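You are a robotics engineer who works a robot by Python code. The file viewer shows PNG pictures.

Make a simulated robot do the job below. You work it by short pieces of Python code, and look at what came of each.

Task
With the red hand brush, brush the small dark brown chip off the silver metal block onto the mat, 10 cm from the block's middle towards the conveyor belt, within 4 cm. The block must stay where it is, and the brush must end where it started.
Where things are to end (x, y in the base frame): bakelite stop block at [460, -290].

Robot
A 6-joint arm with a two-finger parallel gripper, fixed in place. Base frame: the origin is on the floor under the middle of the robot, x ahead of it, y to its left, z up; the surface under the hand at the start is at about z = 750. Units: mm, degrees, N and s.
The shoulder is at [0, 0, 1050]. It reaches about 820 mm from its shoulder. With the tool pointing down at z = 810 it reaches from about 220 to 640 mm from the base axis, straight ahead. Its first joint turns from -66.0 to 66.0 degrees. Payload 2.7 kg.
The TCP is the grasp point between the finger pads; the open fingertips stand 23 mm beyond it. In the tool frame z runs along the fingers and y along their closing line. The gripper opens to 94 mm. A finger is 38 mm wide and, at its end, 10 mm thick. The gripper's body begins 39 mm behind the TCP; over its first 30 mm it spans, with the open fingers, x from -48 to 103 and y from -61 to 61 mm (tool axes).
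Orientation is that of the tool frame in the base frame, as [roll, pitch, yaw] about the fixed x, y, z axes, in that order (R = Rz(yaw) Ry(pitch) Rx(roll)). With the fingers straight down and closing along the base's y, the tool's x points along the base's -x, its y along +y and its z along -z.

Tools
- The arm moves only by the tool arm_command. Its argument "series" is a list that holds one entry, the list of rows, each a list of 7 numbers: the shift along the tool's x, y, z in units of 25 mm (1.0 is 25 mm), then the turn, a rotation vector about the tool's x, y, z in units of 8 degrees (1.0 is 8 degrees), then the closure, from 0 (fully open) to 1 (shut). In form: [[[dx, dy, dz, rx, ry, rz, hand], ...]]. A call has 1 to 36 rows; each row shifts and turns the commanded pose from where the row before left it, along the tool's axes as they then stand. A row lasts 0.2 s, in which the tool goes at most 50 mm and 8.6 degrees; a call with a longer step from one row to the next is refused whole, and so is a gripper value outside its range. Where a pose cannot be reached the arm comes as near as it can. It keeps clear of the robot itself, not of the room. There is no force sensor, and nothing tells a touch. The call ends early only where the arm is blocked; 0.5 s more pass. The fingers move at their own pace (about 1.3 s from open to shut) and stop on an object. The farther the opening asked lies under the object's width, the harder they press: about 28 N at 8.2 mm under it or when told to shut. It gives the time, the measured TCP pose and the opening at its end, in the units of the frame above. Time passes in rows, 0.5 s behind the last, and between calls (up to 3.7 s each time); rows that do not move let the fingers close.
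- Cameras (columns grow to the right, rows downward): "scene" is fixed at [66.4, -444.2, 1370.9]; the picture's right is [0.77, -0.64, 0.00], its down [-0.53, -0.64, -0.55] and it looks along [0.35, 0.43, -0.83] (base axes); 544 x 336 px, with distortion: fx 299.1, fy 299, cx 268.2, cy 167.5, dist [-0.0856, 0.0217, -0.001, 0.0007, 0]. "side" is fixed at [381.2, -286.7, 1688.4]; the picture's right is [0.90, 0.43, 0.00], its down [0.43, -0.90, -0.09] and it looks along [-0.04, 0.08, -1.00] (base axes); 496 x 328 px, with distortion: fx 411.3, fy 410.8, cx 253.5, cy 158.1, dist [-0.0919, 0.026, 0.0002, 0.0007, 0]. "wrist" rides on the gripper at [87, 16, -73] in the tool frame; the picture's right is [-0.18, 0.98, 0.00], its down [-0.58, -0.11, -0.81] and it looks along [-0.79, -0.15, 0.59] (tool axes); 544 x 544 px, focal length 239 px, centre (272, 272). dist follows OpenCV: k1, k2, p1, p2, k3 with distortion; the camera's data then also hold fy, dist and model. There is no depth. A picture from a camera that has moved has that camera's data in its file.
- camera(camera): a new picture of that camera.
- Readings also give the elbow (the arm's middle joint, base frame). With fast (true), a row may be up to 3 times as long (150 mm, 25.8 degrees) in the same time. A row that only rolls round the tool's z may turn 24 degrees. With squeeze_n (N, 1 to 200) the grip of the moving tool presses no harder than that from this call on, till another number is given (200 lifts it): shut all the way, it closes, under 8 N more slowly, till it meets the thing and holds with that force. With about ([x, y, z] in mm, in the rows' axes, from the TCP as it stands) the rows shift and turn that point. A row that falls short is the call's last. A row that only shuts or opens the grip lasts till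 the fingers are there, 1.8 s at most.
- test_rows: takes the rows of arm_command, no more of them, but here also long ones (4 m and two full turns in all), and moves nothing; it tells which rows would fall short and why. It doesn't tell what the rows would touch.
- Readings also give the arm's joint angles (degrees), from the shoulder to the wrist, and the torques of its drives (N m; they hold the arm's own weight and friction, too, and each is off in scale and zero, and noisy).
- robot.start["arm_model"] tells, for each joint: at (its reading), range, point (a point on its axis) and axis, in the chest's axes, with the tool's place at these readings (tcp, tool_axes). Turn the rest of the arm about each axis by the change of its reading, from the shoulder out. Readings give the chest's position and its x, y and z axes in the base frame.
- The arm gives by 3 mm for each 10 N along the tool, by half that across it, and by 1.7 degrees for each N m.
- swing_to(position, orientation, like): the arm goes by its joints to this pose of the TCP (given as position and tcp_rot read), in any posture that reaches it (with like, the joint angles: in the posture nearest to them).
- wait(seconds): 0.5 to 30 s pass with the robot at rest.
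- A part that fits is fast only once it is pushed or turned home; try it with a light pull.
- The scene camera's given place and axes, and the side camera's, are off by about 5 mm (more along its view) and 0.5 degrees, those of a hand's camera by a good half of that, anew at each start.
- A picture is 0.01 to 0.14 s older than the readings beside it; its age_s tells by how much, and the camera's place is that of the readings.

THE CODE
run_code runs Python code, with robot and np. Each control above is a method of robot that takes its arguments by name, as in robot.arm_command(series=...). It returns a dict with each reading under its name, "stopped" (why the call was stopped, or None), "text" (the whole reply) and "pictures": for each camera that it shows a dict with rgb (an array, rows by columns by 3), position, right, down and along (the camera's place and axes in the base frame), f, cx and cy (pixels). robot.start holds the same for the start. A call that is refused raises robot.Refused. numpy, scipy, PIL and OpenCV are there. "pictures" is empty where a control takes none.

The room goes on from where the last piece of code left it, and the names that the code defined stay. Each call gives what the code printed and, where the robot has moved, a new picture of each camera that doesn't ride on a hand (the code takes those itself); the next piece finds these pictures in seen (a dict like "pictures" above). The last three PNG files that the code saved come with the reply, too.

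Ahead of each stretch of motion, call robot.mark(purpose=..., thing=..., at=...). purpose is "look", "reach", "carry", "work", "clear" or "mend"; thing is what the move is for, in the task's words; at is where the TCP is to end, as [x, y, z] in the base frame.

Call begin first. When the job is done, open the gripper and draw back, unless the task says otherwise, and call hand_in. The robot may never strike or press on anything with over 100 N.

Request:
begin()

```text
The code runs in /workdir/runs/start0.
t: 0.0
position: [350.3, -152.1, 966.6]
tcp_rot: [-179.9, 0.0, -180.0]
width: 94.1
joint angles: [16.0, 19.0, 0.0, 115.6, 0.0, 45.4, -16.0]
joint torques: [0.12, -8.95, 0.19, -4.91, -0.53, -0.02, 0.05]
elbow: [127.4, -34.5, 1340.7]
chest position: [-0.1, -1.2, 1050.6]
chest axes: [[1.0, 0.0, 0.0], [0.0, 1.0, 0.0], [0.0, 0.0, 1.0]]
at 0 s; pictures: scene, side
```

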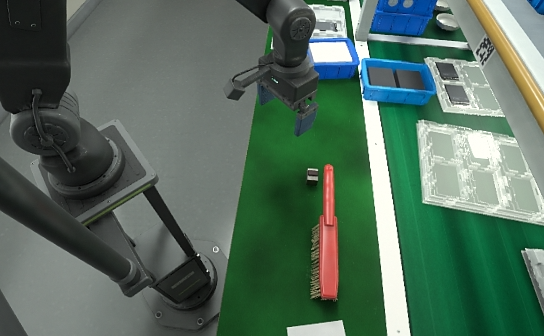

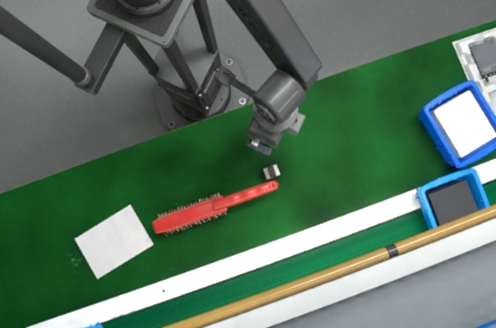

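```python
import numpy as np, cv2
from PIL import Image
print(robot.start.keys())
print(robot.start['text'])
print(robot.start['arm_model'])
for k,v in robot.start['pictures'].items():
    print(k,{a:b for a,b in v.items() if a!='rgb'})
w=robot.camera(camera='wrist')
print(w['text'])
W0=w['pictures']['wrist']
print({a:b for a,b in W0.items() if a!='rgb'})
def crop(p,x0,y0,x1,y1,s,name):
    im=Image.fromarray(p['rgb'][y0:y1,x0:x1]).resize(((x1-x0)*s,(y1-y0)*s),Image.BICUBIC); im.save(name)
S0=robot.start['pictures']['scene']; D0=robot.start['pictures']['side']
crop(S0,270,140,390,320,6,'a.png')
crop(D0,140,140,310,260,7,'b.png')
crop(W0,0,0,544,544,2,'c.png')
```

```text
dict_keys(['stopped', 'text', 't', 'position', 'tcp_rot', 'width', 'joint angles', 'joint torques', 'elbow', 'chest position', 'chest axes', 'pictures', 'arm_model'])
t: 0.0
position: [350.3, -152.1, 966.6]
tcp_rot: [-179.9, 0.0, -180.0]
width: 94.1
joint angles: [16.0, 19.0, 0.0, 115.6, 0.0, 45.4, -16.0]
joint torques: [0.12, -8.95, 0.19, -4.91, -0.53, -0.02, 0.05]
elbow: [127.4, -34.5, 1340.7]
chest position: [-0.1, -1.2, 1050.6]
chest axes: [[1.0, 0.0, 0.0], [0.0, 1.0, 0.0], [0.0, 0.0, 1.0]]
{'at': [16.03, 19.03, 0.0, 115.56, 0.0, 45.41, -16.02], 'range': [[-64.0, 64.0], [-84.0, 118.0], [0.0, 0.0], [2.0, 147.0], [-164.0, 164.0], [-115.0, 115.0], [-172.0, 172.0]], 'point': [[0.0, 0.0, -117.0], [0.0, 0.0, 0.0], [30.1, -8.6, 90.8], [125.9, -36.2, 293.3], [215.1, -61.8, 241.5], [350.6, -151.3, 88.7], [350.6, -151.3, 23.7]], 'axis': [[0.0, 0.0, -1.0], [0.2762, 0.9611, 0.0], [0.0, 0.0, 0.0], [0.2762, 0.9611, 0.0], [0.6844, -0.1967, -0.7021], [0.2762, 0.9611, 0.0], [0.0, 0.0, -1.0]], 'slides': [False, False, False, False, False, False, False], 'tcp': [350.6, -151.3, -83.3], 'tool_axes': [[-1.0, 0.0002, 0.0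], [0.0002, 1.0, 0.0], [0.0, 0.0, -1.0]]}
scene {'position': array([  66.4, -444.2, 1370.9]), 'right': array([ 0.7689, -0.6393,  0.    ]), 'down': array([-0.5327, -0.6406, -0.553 ]), 'along': array([ 0.3536,  0.4253, -0.8332]), 'f': 299.1, 'cx': 268.2, 'cy': 167.5, 'fy': 299.0, 'dist': array([-0.0856,  0.0217, -0.001 ,  0.0007,  0.    ]), 'model': 'radial', 'age_s': 0.046}
wrist {'position': array([ 263.3, -135. , 1039.1]), 'right': array([0.1852, 0.9827, 0.    ]), 'down': array([ 0.5823, -0.1098,  0.8056]), 'along': array([ 0.7917, -0.1492, -0.5925]), 'f': 238.9, 'cx': 272.0, 'cy': 272.0, 'age_s': 0.028}
side {'position': array([ 381.2, -286.7, 1688.4]), 'right': array([0.9023, 0.4311, 0.    ]), 'down': array([ 0.4292, -0.8984, -0.0925]), 'along': array([-0.0399,  0.0834, -0.9957]), 'f': 411.3, 'cx': 253.5, 'cy': 158.1, 'fy': 410.8, 'dist': array([-0.0919,  0.026 ,  0.0002,  0.0007,  0.    ]), 'model': 'radial', 'age_s': 0.055}
taken
{'position': array([ 263.3, -135. , 1039.1]), 'right': array([0.1852, 0.9827, 0.    ]), 'down': array([ 0.5823, -0.1098,  0.8056]), 'along': array([ 0.7917, -0.1492, -0.5925]), 'f': 238.9, 'cx': 272.0, 'cy': 272.0, 'age_s': 0.028}
at 0 s; pictures: a.png, b.png, c.png
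```

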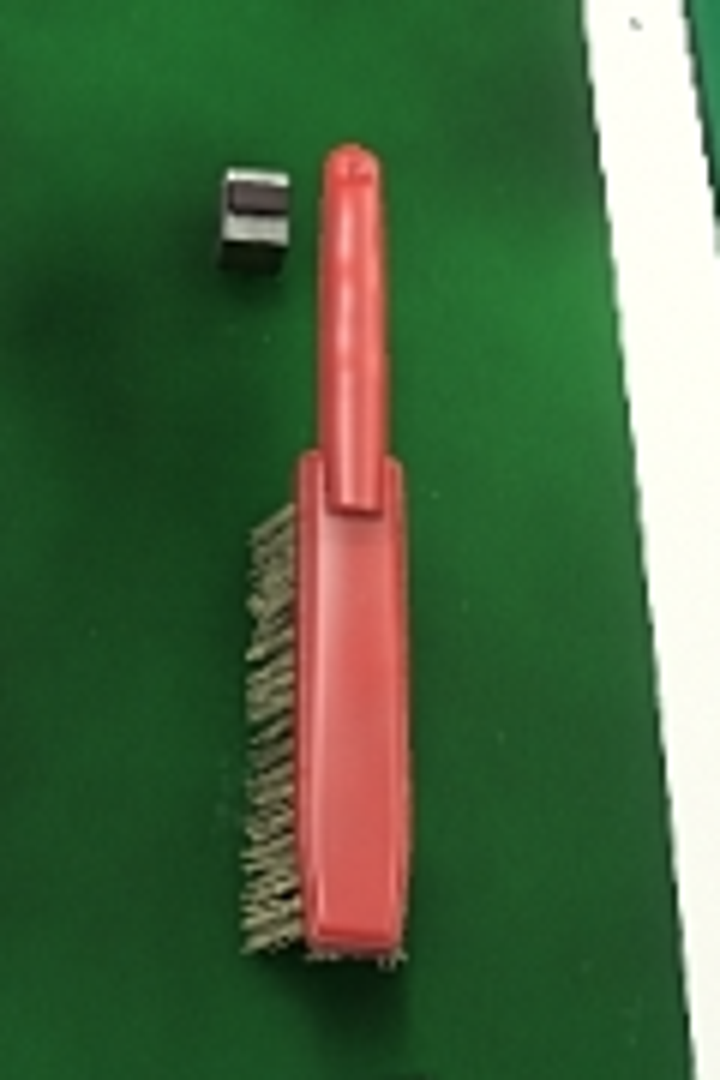

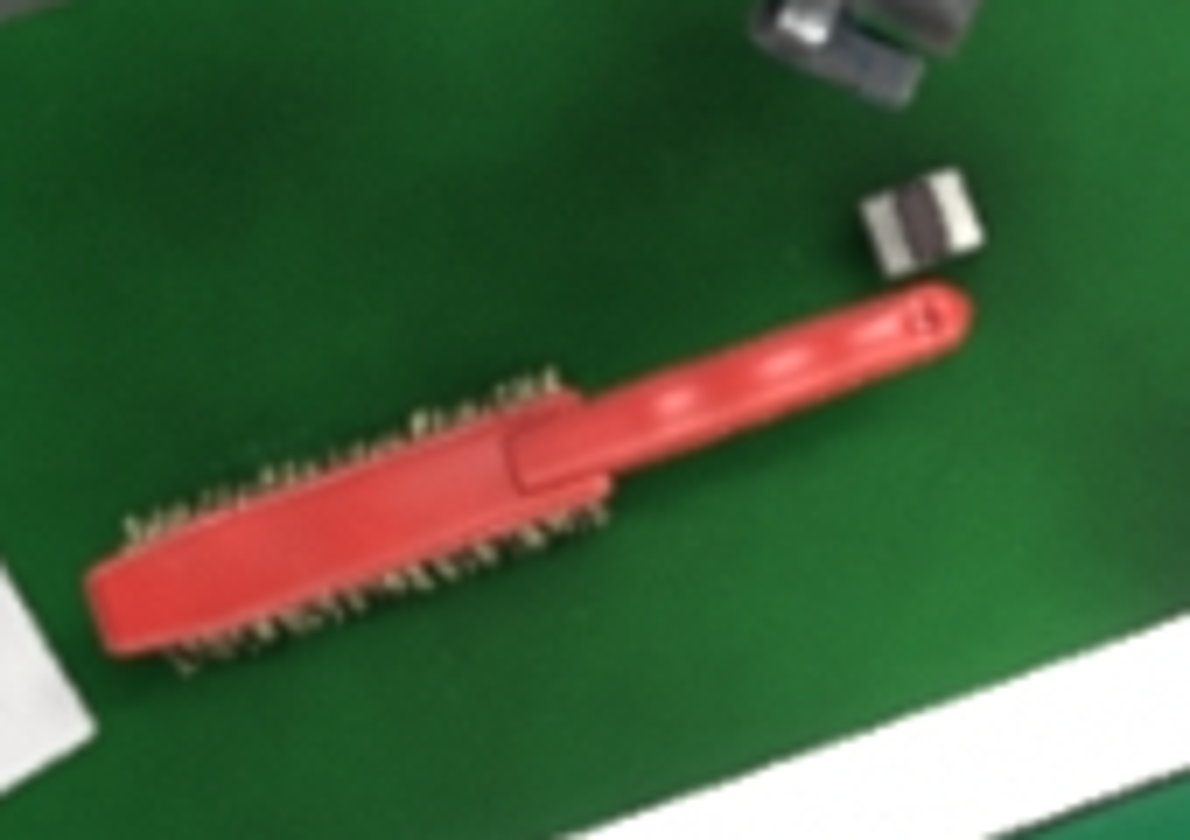

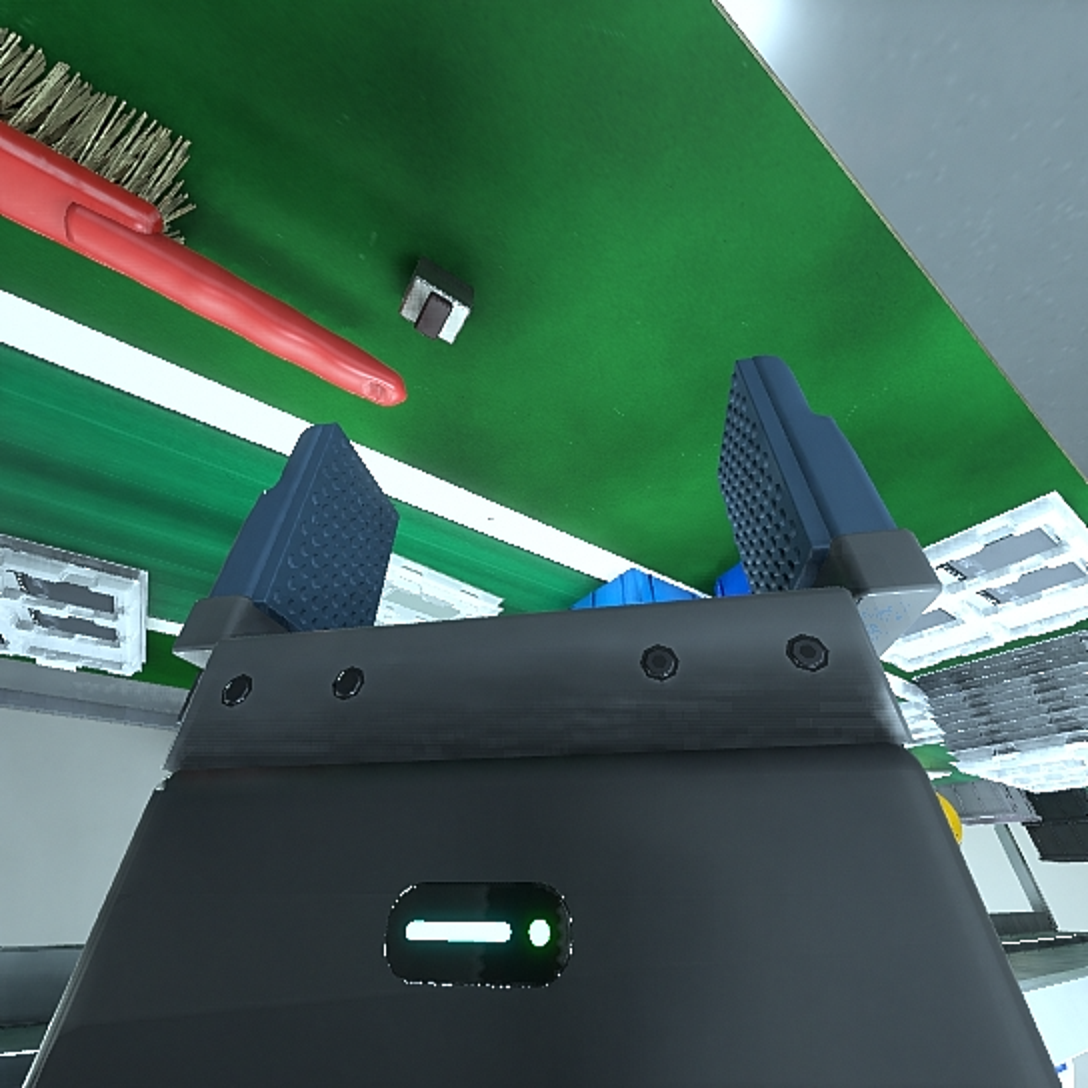

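```python
def ray(p,u,v):
    K=np.array([[p['f'],0,p['cx']],[0,p.get('fy',p['f']),p['cy']],[0,0,1]])
    d=np.array(p.get('dist',np.zeros(5)),float)
    n=cv2.undistortPoints(np.array([[[u,v]]],float),K,d)[0,0]
    r=n[0]*np.array(p['right'])+n[1]*np.array(p['down'])+np.array(p['along'])
    return np.array(p['position'],float), r/np.linalg.norm(r)
def onz(p,u,v,z):
    o,r=ray(p,u,v); return o+r*(z-o[2])/r[2]
def proj(p,X):
    X=np.atleast_2d(X)-np.array(p['position'])
    c=np.stack([X@p['right'],X@p['down'],X@p['along']],1)
    K=np.array([[p['f'],0,p['cx']],[0,p.get('fy',p['f']),p['cy']],[0,0,1]])
    d=np.array(p.get('dist',np.zeros(5)),float)
    return cv2.projectPoints(c,np.zeros(3),np.zeros(3),K,d)[0][:,0]
def tri(obs):
    A=np.zeros((3,3));b=np.zeros(3)
    rs=[ray(*o) for o in obs]
    for o,r in rs:
        M=np.eye(3)-np.outer(r,r);A+=M;b+=M@o
    X=np.linalg.solve(A,b)
    return X.round(1),[round(float(np.linalg.norm(np.cross(X-o,r))),1) for o,r in rs]
np.set_printoptions(suppress=True,precision=1)
def cs(x,y): return (S0,270+(x+.5)/6-.5,140+(y+.5)/6-.5)
def cd(x,y): return (D0,140+(x+.5)/7-.5,140+(y+.5)/7-.5)
def cw(x,y): return (W0,(x+.5)/2-.5,(y+.5)/2-.5)
print('chip',tri([cs(259,195),cd(921,220),cw(433,317)]))
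print('hole',tri([cs(353,172),cd(924,319),cw(378,390)]))
print('handle end',tri([cs(353,146),cd(970,305),cw(404,396)]))
print('handle root',tri([cs(355,510),cd(516,465),cw(68,222)]))
print('brush tip',tri([cs(352,945),cd(100,617)]))
crop(W0,185,115,255,185,14,'a.png')
crop(S0,298,160,328,190,30,'b.png')
crop(D0,257,158,287,188,30,'c.png')
```

```text
chip (array([ 390.3, -220.3,  779.2]), [1.2, 2.1, 2.2])
hole (array([ 403.1, -250.3,  819.5]), [1.5, 2.6, 2.3])
handle end (array([ 413.9, -240.5,  814.2]), [1.1, 2.9, 3.1])
handle root (array([ 309.1, -342.8,  813.4]), [0.9, 4.1, 3.7])
brush tip (array([ 214.9, -440.1,  792.9]), [2.0, 2.0])
at 0 s; pictures: a.png, b.png, c.png
```

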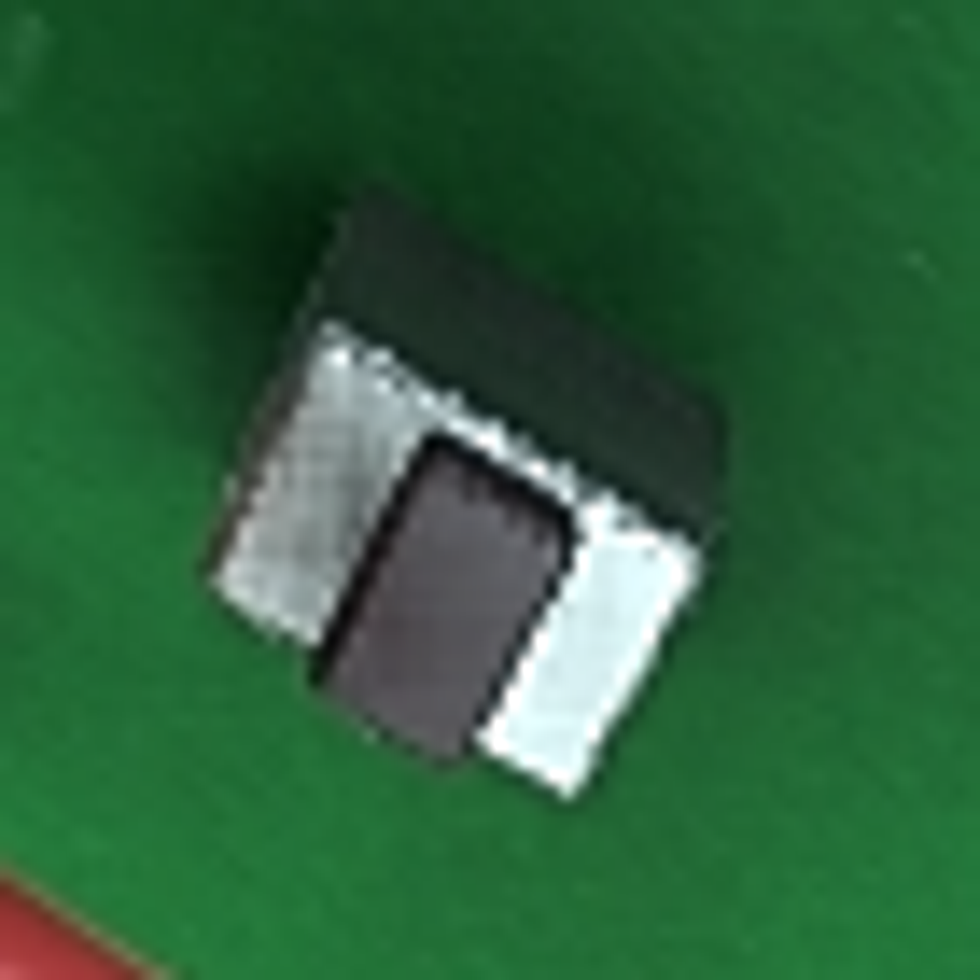

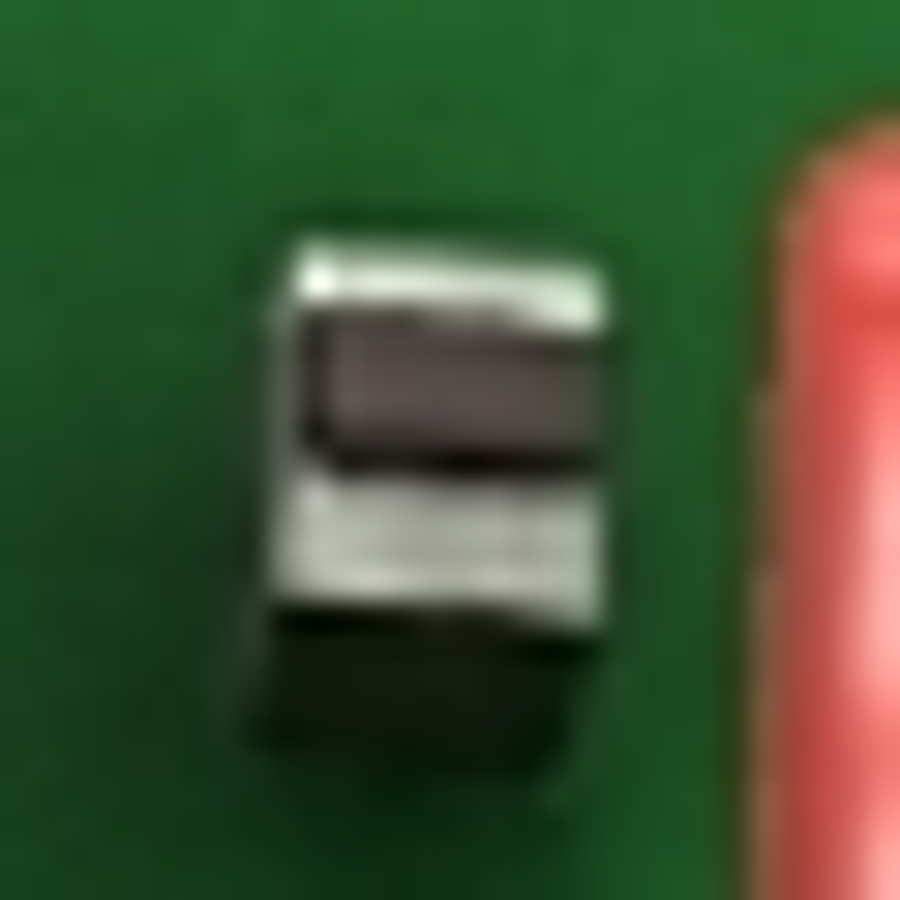

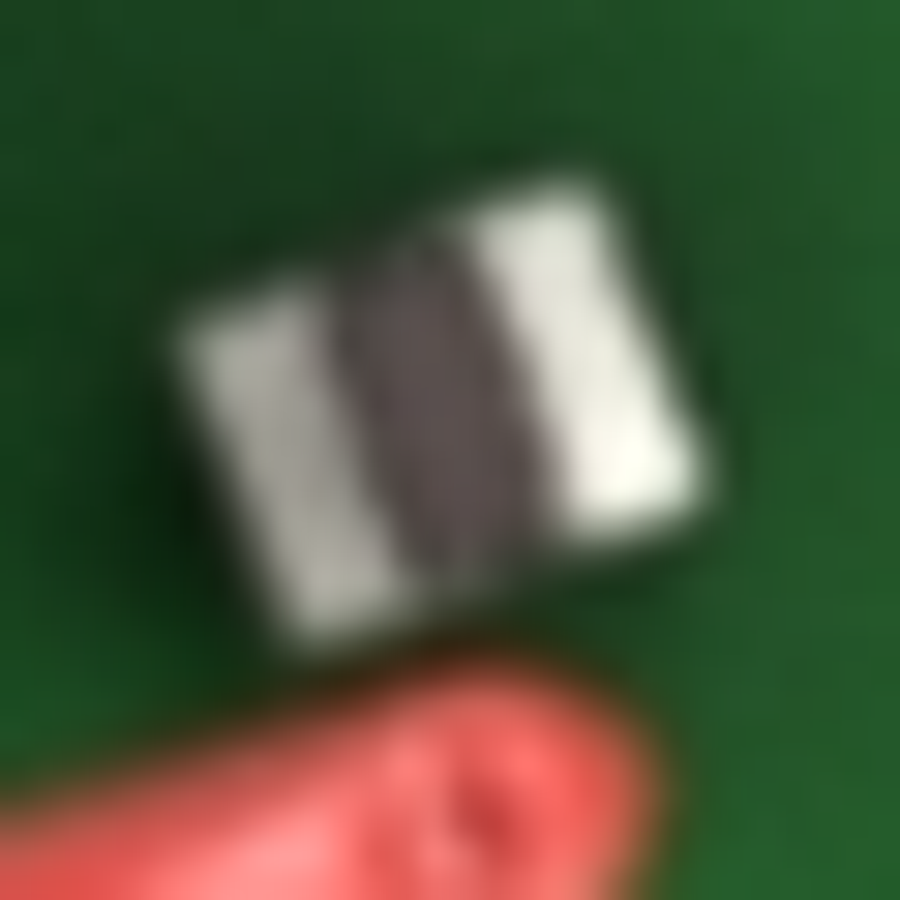

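```python
def f(p,x0,y0,s): return lambda x,y:(p,x0+(x+.5)/s-.5,y0+(y+.5)/s-.5)
w_=f(W0,185,115,14); s_=f(S0,298,160,30); d_=f(D0,257,158,30)
print('A',tri([w_(328,320),s_(268,600),d_(165,325)]))
print('B',tri([w_(703,555),s_(290,240),d_(590,170)]))
print('C',tri([w_(572,800),s_(608,265),d_(720,505)]))
print('D',tri([w_(212,580),s_(608,635),d_(295,665)]))
for z in (772,775,778):
    print(z,[onz(*w_(*q),z) for q in [(328,320),(703,555),(572,800),(212,580)]])
for z in (750,753):
    print(z,[onz(*w_(*q),z) for q in [(365,180),(728,405)]])
print('chip top',[onz(*w_(*q),780) for q in [(440,465),(572,535),(455,775),(320,685)]])
print('chip bot',[onz(*w_(*q),775) for q in [(432,432),(575,510),(310,665)]])
# white strip
print('strip',[onz(*cd(*q),750) for q in [(570,838),(1188,615)]])
print('strip s',[onz(*cs(*q),750) for q in [(583,0),(695,1078)]])
print('strip w',[onz(*cw(*q),750) for q in [(0,290),(620,572)]])
print('strip far w',[onz(*cw(*q),750) for q in [(0,342),(590,578)]])
print('table edge',[onz(*cw(*q),750) for q in [(715,0),(1085,478)]])
print('table edge s',[onz(S0,*q,750) for q in [(217,335),(256,105)]])
print('speck',tri([cs(635,22),cw(490,519)]))
print('bristle side',[onz(*cd(*q),752) for q in [(130,520),(555,372),(605,520),(180,670)]])
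print('bristle scene',[onz(*cs(*q),752) for q in [(245,950),(255,530),(405,965)]])
print('bristle wrist',[onz(*cw(*q),752) for q in [(5,30),(190,142),(195,207),(185,243)]])
print('paper',[onz(D0,*q,750) for q in [(131,205),(153,245),(98,278),(74,238)]])
crop(W0,0,0,220,220,5,'a.png')
crop(S0,0,0,544,336,2,'b.png')
crop(D0,0,0,496,328,2,'c.png')
```

```text
A (array([ 369.5, -222.9,  771.9]), [1.7, 1.9, 2.1])
B (array([ 393. , -199.7,  772.6]), [2.7, 1.2, 2.5])
C (array([ 412.1, -217.7,  771.1]), [2.8, 1.7, 2.7])
D (array([ 388.9, -241.4,  768.9]), [2.0, 1.7, 2.3])
772 [array([ 369. , -224.5,  772. ]), array([ 391.7, -202. ,  772. ]), array([ 409.9, -219.6,  772. ]), array([ 386.2, -241.8,  772. ])]
775 [array([ 367.8, -223.5,  775. ]), array([ 390.2, -201.2,  775. ]), array([ 408.3, -218.6,  775. ]), array([ 384.9, -240.6,  775. ])]
778 [array([ 366.6, -222.5,  778. ]), array([ 388.8, -200.5,  778. ]), array([ 406.7, -217.7,  778. ]), array([ 383.5, -239.4,  778. ])]
750 [array([ 368.1, -224.7,  750. ]), array([ 390.4, -201.5,  750. ])]
753 [array([ 367. , -223.8,  753. ]), array([ 389. , -200.8,  753. ])]
chip top [array([ 377.4, -217.6,  780. ]), array([ 384.4, -209.5,  780. ]), array([ 401.6, -225.8,  780. ]), array([ 392.3, -233.7,  780. ])]
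chip bot [array([ 377.1, -218.9,  775. ]), array([ 384.9, -210.1,  775. ]), array([ 393. , -235.7,  775. ])]
strip [array([ 376.3, -446.6,  750. ]), array([ 525.6, -296.1,  750. ])]
strip s [array([ 590.5, -227.2,  750. ]), array([ 279.2, -538.5,  750. ])]
strip w [array([ 339.8, -477.6,  750. ]), array([ 715.6, -135.1,  750. ])]
strip far w [array([ 366.6, -513.4,  750. ]), array([ 721.8, -169.2,  750. ])]
table edge [array([300.5, -72.5, 750. ]), array([640.8, 266.2, 750. ])]
table edge s [array([  17.9, -353.6,  750. ]), array([442.,  63., 750.])]
speck (array([ 597.8, -250.6,  751.5]), [0.1, 0.1])
bristle side [array([ 203. , -416.7,  752. ]), array([ 306.7, -313.5,  752. ]), array([ 342.2, -349.6,  752. ]), array([ 239.1, -452.9,  752. ])]
bristle scene [array([ 196.7, -416.3,  752. ]), array([ 301.2, -312.8,  752. ]), array([ 233.2, -453.5,  752. ])]
bristle wrist [array([ 254.6, -359.3,  752. ]), array([ 300.3, -312.5,  752. ]), array([ 323.8, -330.4,  752. ]), array([ 337.6, -348.7,  752. ])]
paper [array([ 137. , -426.4,  750. ]), array([ 223.2, -485.3,  750. ]), array([ 142.3, -608.5,  750. ]), array([  50.8, -552.5,  750. ])]
at 0 s; pictures: a.png, b.png, c.png
```

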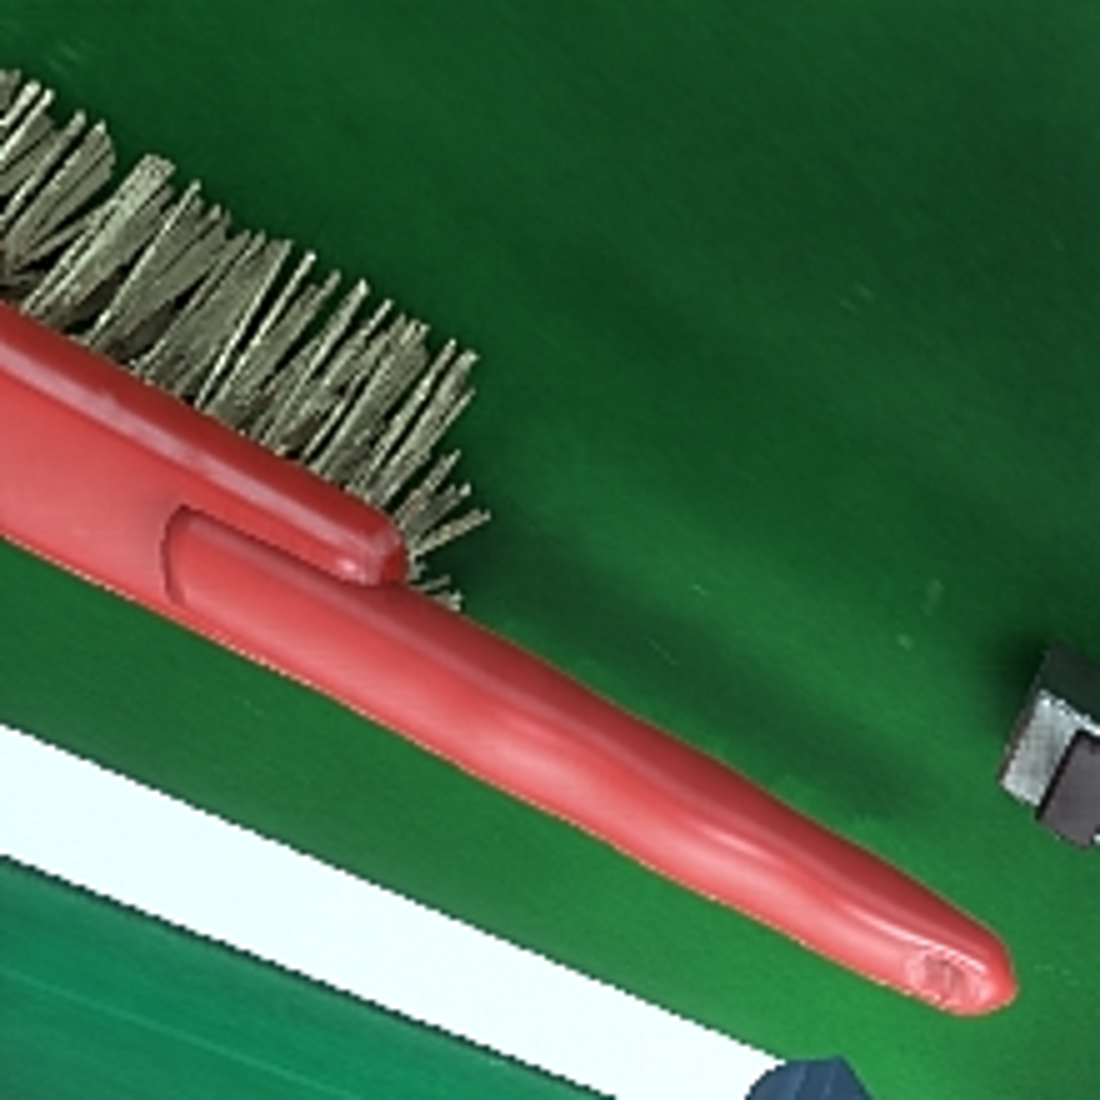

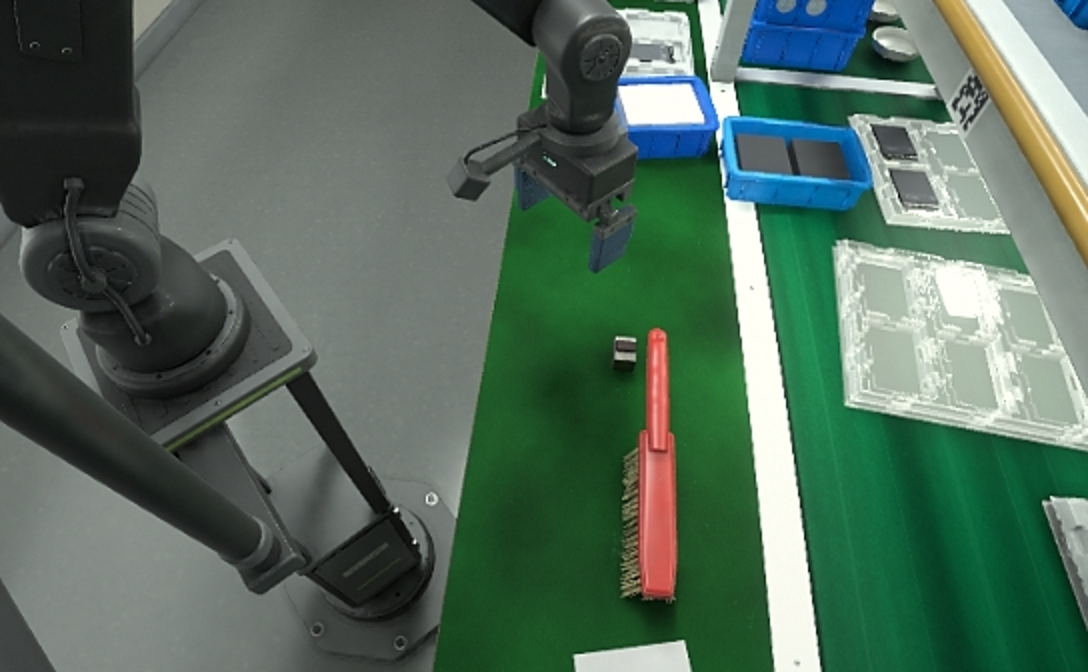

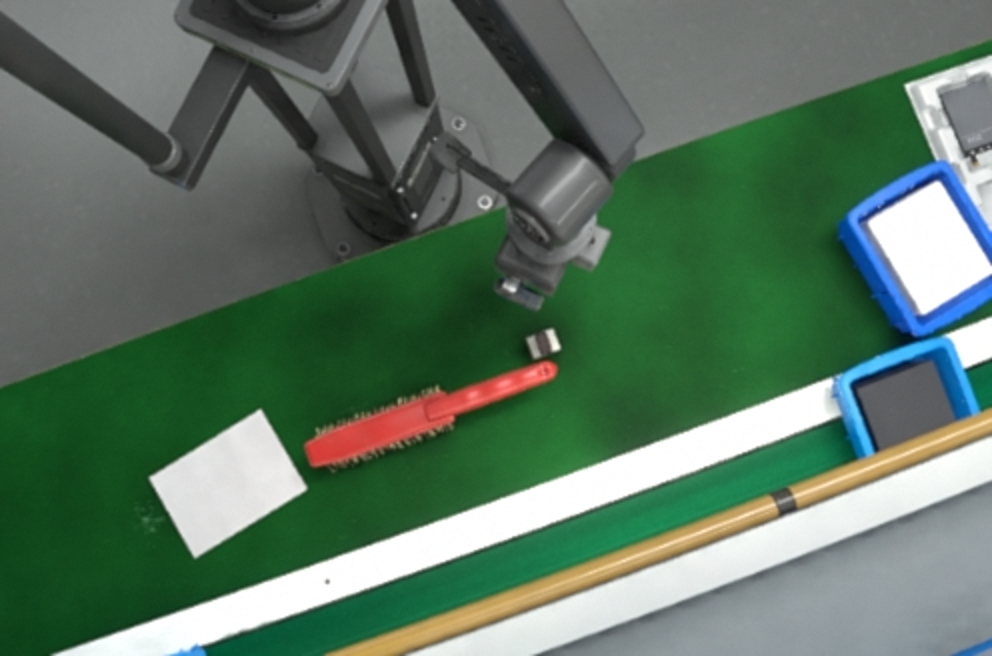

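```python
U=np.array([1,1,0])/2**.5; V=np.array([1,-1,0])/2**.5; Z=np.array([0,0,1.])
def P(u,v,z): return u*U+v*V+z*Z
def uvz(X): X=np.array(X,float); return np.array([X@U,X@V,X[2]])
from scipy.ndimage import map_coordinates
def redness(p):
    r=p['rgb'].astype(float); return r[...,0]-r[...,1]
def hull(pics,u,vs,zs):
    vv,zz=np.meshgrid(vs,zs); X=u*U+vv.reshape(-1,1)*V+zz.reshape(-1,1)*Z
    out=[]
    for p in pics:
        q=proj(p,X); out.append((map_coordinates(redness(p),[q[:,1],q[:,0]],order=1,cval=-50)>15).reshape(vv.shape))
    return out
vs=np.arange(430,495,.25); zs=np.arange(840,770,-.25)
tiles=[]
for u in (-40,-10,10,25,45,70,95,110):
    h=hull([S0,D0,W0],u,vs,zs)
    im=np.stack(h,-1).astype(np.uint8)*255
    m=h[0]&h[1]&h[2]; ii,jj=np.nonzero(m)
    print(u,'v',vs[jj].min(),vs[jj].max(),'z',zs[ii].min(),zs[ii].max(),'c',vs[jj].mean().round(1),zs[ii].mean().round(1))
    im[::40]=128; im[:,::40]=128
    tiles.append(im)
Image.fromarray(np.vstack([np.hstack(tiles[:4]),np.hstack(tiles[4:])])).save('a.png')
```

```text
-40 v 443.25 485.5 z 770.25 829.5 c 462.7 797.7
-10 v 443.0 485.25 z 770.25 840.0 c 461.7 801.1
10 v 450.5 477.25 z 770.25 839.25 c 463.6 804.2
25 v 450.25 477.25 z 770.25 840.0 c 463.5 805.8
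45 v 450.5 477.0 z 770.25 840.0 c 463.7 806.6
70 v 450.5 476.75 z 773.25 840.0 c 463.6 809.0
95 v 451.0 475.75 z 777.25 840.0 c 463.3 811.3
110 v 450.25 475.25 z 781.0 834.25 c 463.5 811.3
at 0 s; pictures: a.png
```

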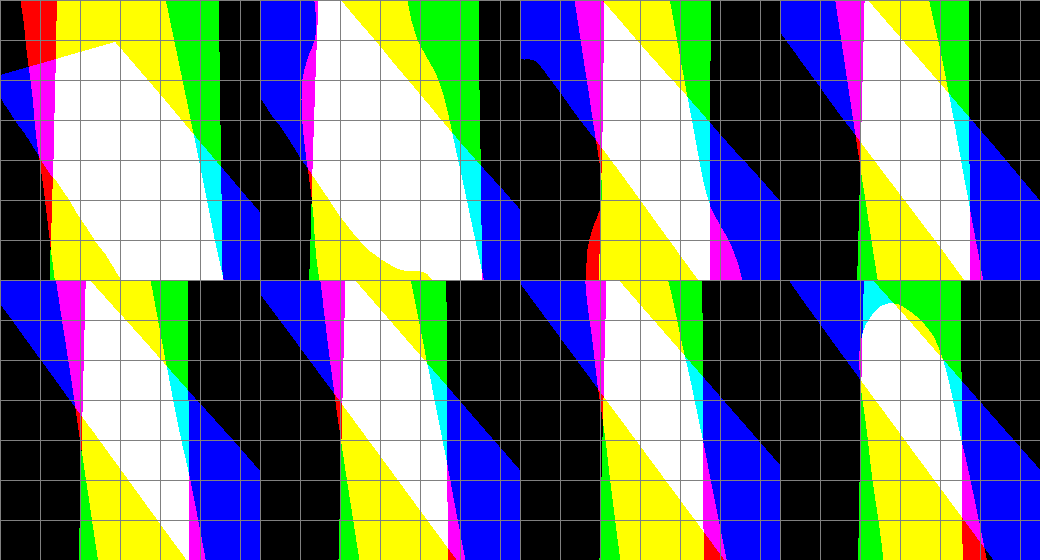

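```python
from scipy.spatial.transform import Rotation as Ro, Slerp
from scipy.interpolate import CubicSpline, PchipInterpolator
R0=np.diag([-1.,1,-1])
def Rz(a): return Ro.from_euler('z',a,degrees=True).as_matrix()
def Rax(ax,a): return Ro.from_rotvec(np.array(ax)*np.radians(a)).as_matrix()
def Rof(r): return Ro.from_euler('xyz',r['tcp_rot'],degrees=True).as_matrix()
cmd={'p':np.array(robot.start['position'],float),'R':R0.copy(),'g':0.0}
def rows_of(poses):
    p,R=cmd['p'],cmd['R']; rows=[]
    for q,Q,g in poses:
        d=R.T@(q-p)/25; r=np.degrees(Ro.from_matrix(R.T@Q).as_rotvec())/8
        rows.append([*map(float,d),*map(float,r),float(g)]); p,R=q,Q
    return rows
def run(poses,**kw):
    global last
    r=robot.arm_command(series=[rows_of(poses)],**kw); last=r
    cmd['p'],cmd['R'],cmd['g']=poses[-1]
    e=np.degrees(Ro.from_matrix(Rof(r)@cmd['R'].T).as_rotvec())
    print('t',r['t'],'stopped',r['stopped'],'uvz',uvz(r['position']),'cmd',uvz(cmd['p']),'roterr(uvz)',uvz(e).round(2).tolist(),'w',r['width'])
    print(' joints',r['joint angles'],'torq',r['joint torques'])
    return r
def ease(n):
    t=np.arange(1,n+1)/n; return t*t*(3-2*t)
def line(p1,R1,g1,n,start=None):
    p0,Ra,g0=start or (cmd['p'],cmd['R'],cmd['g'])
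    rv=Ro.from_matrix(R1@Ra.T).as_rotvec()
    return [(p0+(p1-p0)*s,Ro.from_rotvec(rv*s).as_matrix()@Ra,g0+(g1-g0)*s) for s in ease(n)]
def test(poses):
    rows=rows_of(poses); a=np.array(rows)
    print('max step',(np.linalg.norm(a[:,:3],axis=1).max()*25).round(1),(np.linalg.norm(a[:,3:6],axis=1).max()*8).round(1),'n',len(rows))
    print(robot.test_rows(series=[rows])['text'])
def wrist(): return robot.camera(camera='wrist')['pictures']['wrist']
Rg=Rz(45)@R0
ps=line(P(25,461.5,872),Rg,0.25,9)
test(ps)
robot.mark(purpose='reach',thing='red hand brush',at=P(25,461.5,809).round().tolist())
r=run(ps)
W1=wrist(); print({a:b for a,b in W1.items() if a!='rgb'})
crop(W1,0,0,544,544,2,'a.png')
q=proj(W1,P(119,432,768))[0].astype(int); print(q)
crop(W1,q[0]-30,q[1]-30,q[0]+30,q[1]+30,16,'b.png')
```

```text
max step 30.4 7.5 n 9
every row is in reach
t 2.8 stopped None uvz [ 27.4 460.3 872.8] cmd [ 25.  461.5 872. ] roterr(uvz) [0.2, 0.1, -0.1] w 70.2
 joints [35.7, 41.2, 0.0, 98.9, 0.2, 40.0, -80.8] torq [0.04, -11.87, 0.1, -4.64, -0.49, -0.1, 0.1]
{'position': array([ 272.2, -358.2,  946.5]), 'right': array([-0.6,  0.8,  0. ]), 'down': array([0.5, 0.3, 0.8]), 'along': array([ 0.7,  0.5, -0.6]), 'f': 238.9, 'cx': 272.0, 'cy': 272.0, 'age_s': 0.032}
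[317 231]
at 3 s; pictures: scene, side, a.png, b.png
```

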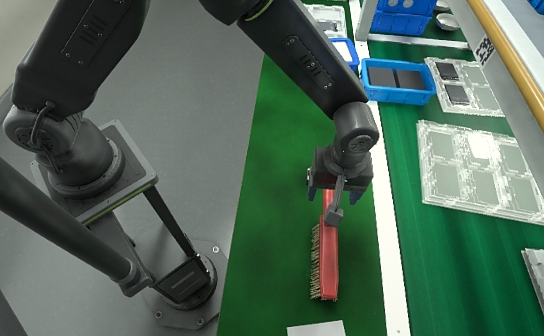

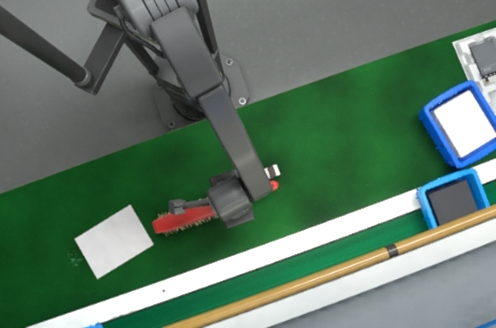

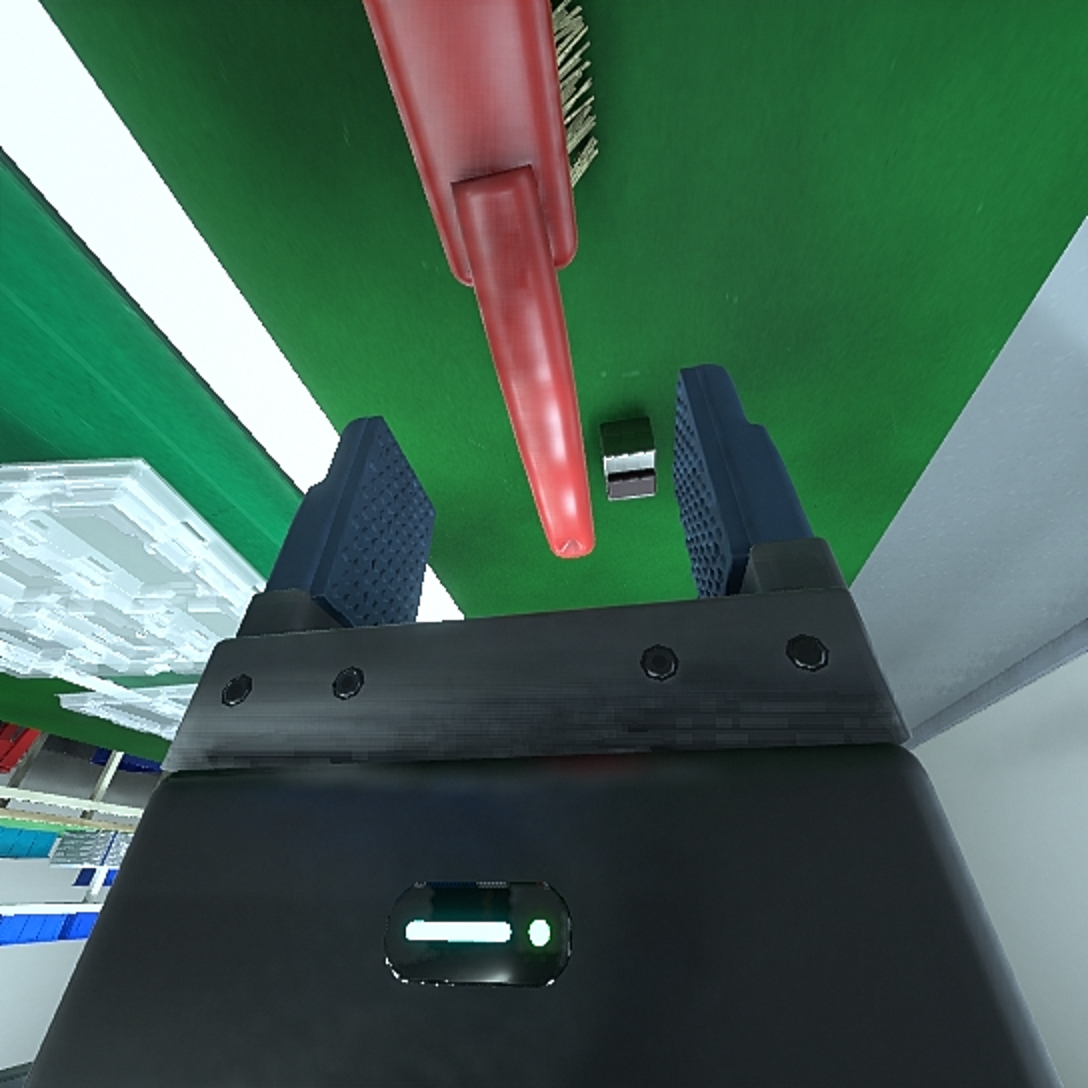

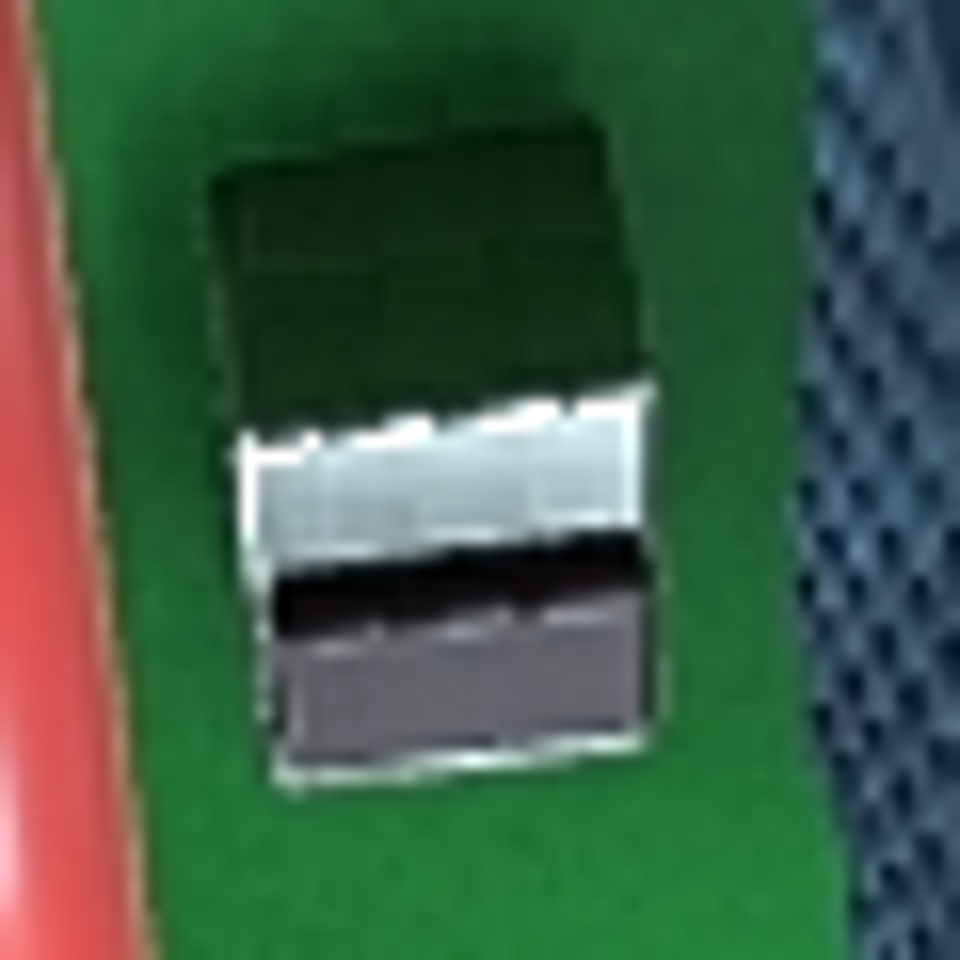

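```python
np.set_printoptions(precision=2)
w1=f(W1,287,201,16); c1=f(W1,0,0,2); w05=f(W0,0,0,5)
def T(obs):
    X,e=tri(obs); return uvz(X),e
print('A top',T([w_(328,320),w1(652,385)]))
print('D top',T([w_(212,580),w1(235,445)]))
print('A bot',T([w_(365,180),w1(600,118)]))
print('chip top near-right',T([w_(425,470),w1(652,590)]))
print('chip top near-left',T([w_(315,688),w1(275,645)]))
print('chip top far-left',T([w_(452,778),w1(282,770)]))
print('chip top far-right',T([w_(575,545),w1(652,735)]))
print('hole',T([cw(378,390),c1(572,546)]))
print('root -v',T([w05(180,510),c1(531,166)]))
print('root +v',T([w05(178,605),c1(452,184)]))
def onu(p,x,y,u):
    o,r=ray(p,x,y); return uvz(o+r*(u-o@U)/(r@U))
for u in (101,102.5,104):
    print(u,[onu(*w1(*q),u) for q in [(410,143),(445,415)]])
print([onu(*w1(*q),113) for q in [(460,550),(460,615)]])
for z in (808,):
  for y in (300,330,360,400,450,500):
    row=redness(W1)[y//2]; xs=np.nonzero(row>15)[0]; xs=xs[(xs>200)&(xs<320)]
    a=uvz(onz(W1,xs.min()-.5,y//2,z)); b=uvz(onz(W1,xs.max()+.5,y//2,z)); print(a,b,(a+b)/2)
print(last['text'])
print(robot.camera(camera='wrist').keys())
```

```text
A top (array([103.31, 421.08, 773.4 ]), [2.3, 2.3])
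D top (array([103.38, 445.9 , 773.3 ]), [2.6, 2.6])
A bot (array([102.6 , 421.22, 749.8 ]), [2.1, 2.1])
chip top near-right (array([112.92, 422.64, 781.5 ]), [1.7, 1.7])
chip top near-left (array([113.07, 444.98, 781.2 ]), [2.5, 2.5])
chip top far-left (array([125.23, 445.69, 781.  ]), [2.2, 2.2])
chip top far-right (array([125.3 , 422.14, 781.6 ]), [2.5, 2.5])
hole (array([106.56, 463.51, 822.2 ]), [2.4, 2.4])
root -v (array([-25.88, 454.25, 810.9 ]), [1.8, 1.8])
root +v (array([-26.73, 472.35, 812.1 ]), [2.6, 2.6])
101 [array([101.  , 434.99, 753.59]), array([101.  , 435.38, 778.17])]
102.5 [array([102.5 , 434.89, 751.8 ]), array([102.5 , 435.28, 776.61])]
104 [array([104.  , 434.79, 750.01]), array([104.  , 435.19, 775.05])]
[array([113.  , 434.94, 777.62]), array([113.  , 435.52, 783.05])]
[  4.2  477.63 808.  ] [  8.72 453.77 808.  ] [  6.46 465.7  808.  ]
[ 13.42 477.94 808.  ] [ 17.95 454.01 808.  ] [ 15.68 465.98 808.  ]
[ 23.67 478.29 808.  ] [ 28.34 453.64 808.  ] [ 26.   465.97 808.  ]
[ 39.36 478.36 808.  ] [ 44.02 453.76 808.  ] [ 41.69 466.06 808.  ]
[ 62.88 478.85 808.  ] [ 67.49 454.52 808.  ] [ 65.18 466.68 808.  ]
[ 92.37 479.45 808.  ] [ 96.93 455.46 808.  ] [ 94.65 467.46 808.  ]
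t: 2.8
position: [344.8, -306.1, 872.8]
tcp_rot: [179.8, 0.1, -135.1]
width: 70.2
joint angles: [35.7, 41.2, 0.0, 98.9, 0.2, 40.0, -80.8]
joint torques: [0.04, -11.87, 0.1, -4.64, -0.49, -0.1, 0.1]
elbow: [188.1, -135.0, 1270.7]
joints allow a turn about the tool's z of: [250.0, -90.0]
chest position: [-0.1, -1.2, 1050.6]
chest axes: [[1.0, 0.0, 0.0], [0.0, 1.0, 0.0], [0.0, 0.0, 1.0]]
dict_keys(['stopped', 'text', 'taken', 'pictures'])
at 3 s; pictures: none, as the robot has not moved
```

```python
def intool(p,r):
    R=Rof(r); t=np.array(r['position'])
    q=dict(p); q['position']=R.T@(p['position']-t)
    for k in ('right','down','along'): q[k]=R.T@p[k]
    return q
T0=intool(W0,robot.start); T1=intool(W1,last)
np.set_printoptions(precision=4)
for T_ in (T0,T1): print([T_[k] for k in ('position','right','down','along')])
np.set_printoptions(precision=2)
W1b=wrist(); print(W1b['position'],W1['position'])
crop(W1,150,190,240,280,11,'a.png'); crop(W1,315,170,405,260,11,'b.png')
crop(W1,200,50,320,170,8,'c.png')
```

```text
[array([ 87.    ,  16.9734, -72.5297]), array([-0.1852,  0.9827, -0.0017]), array([-0.5823, -0.1112, -0.8054]), array([-0.7917, -0.1482,  0.5928])]
[array([ 88.0726,  14.5995, -73.8033]), array([-0.184 ,  0.9829,  0.0031]), array([-0.5818, -0.1064, -0.8064]), array([-0.7922, -0.15  ,  0.5914])]
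[ 272.2 -358.2  946.5] [ 272.2 -358.2  946.5]
at 3 s; pictures: a.png, b.png, c.png
```

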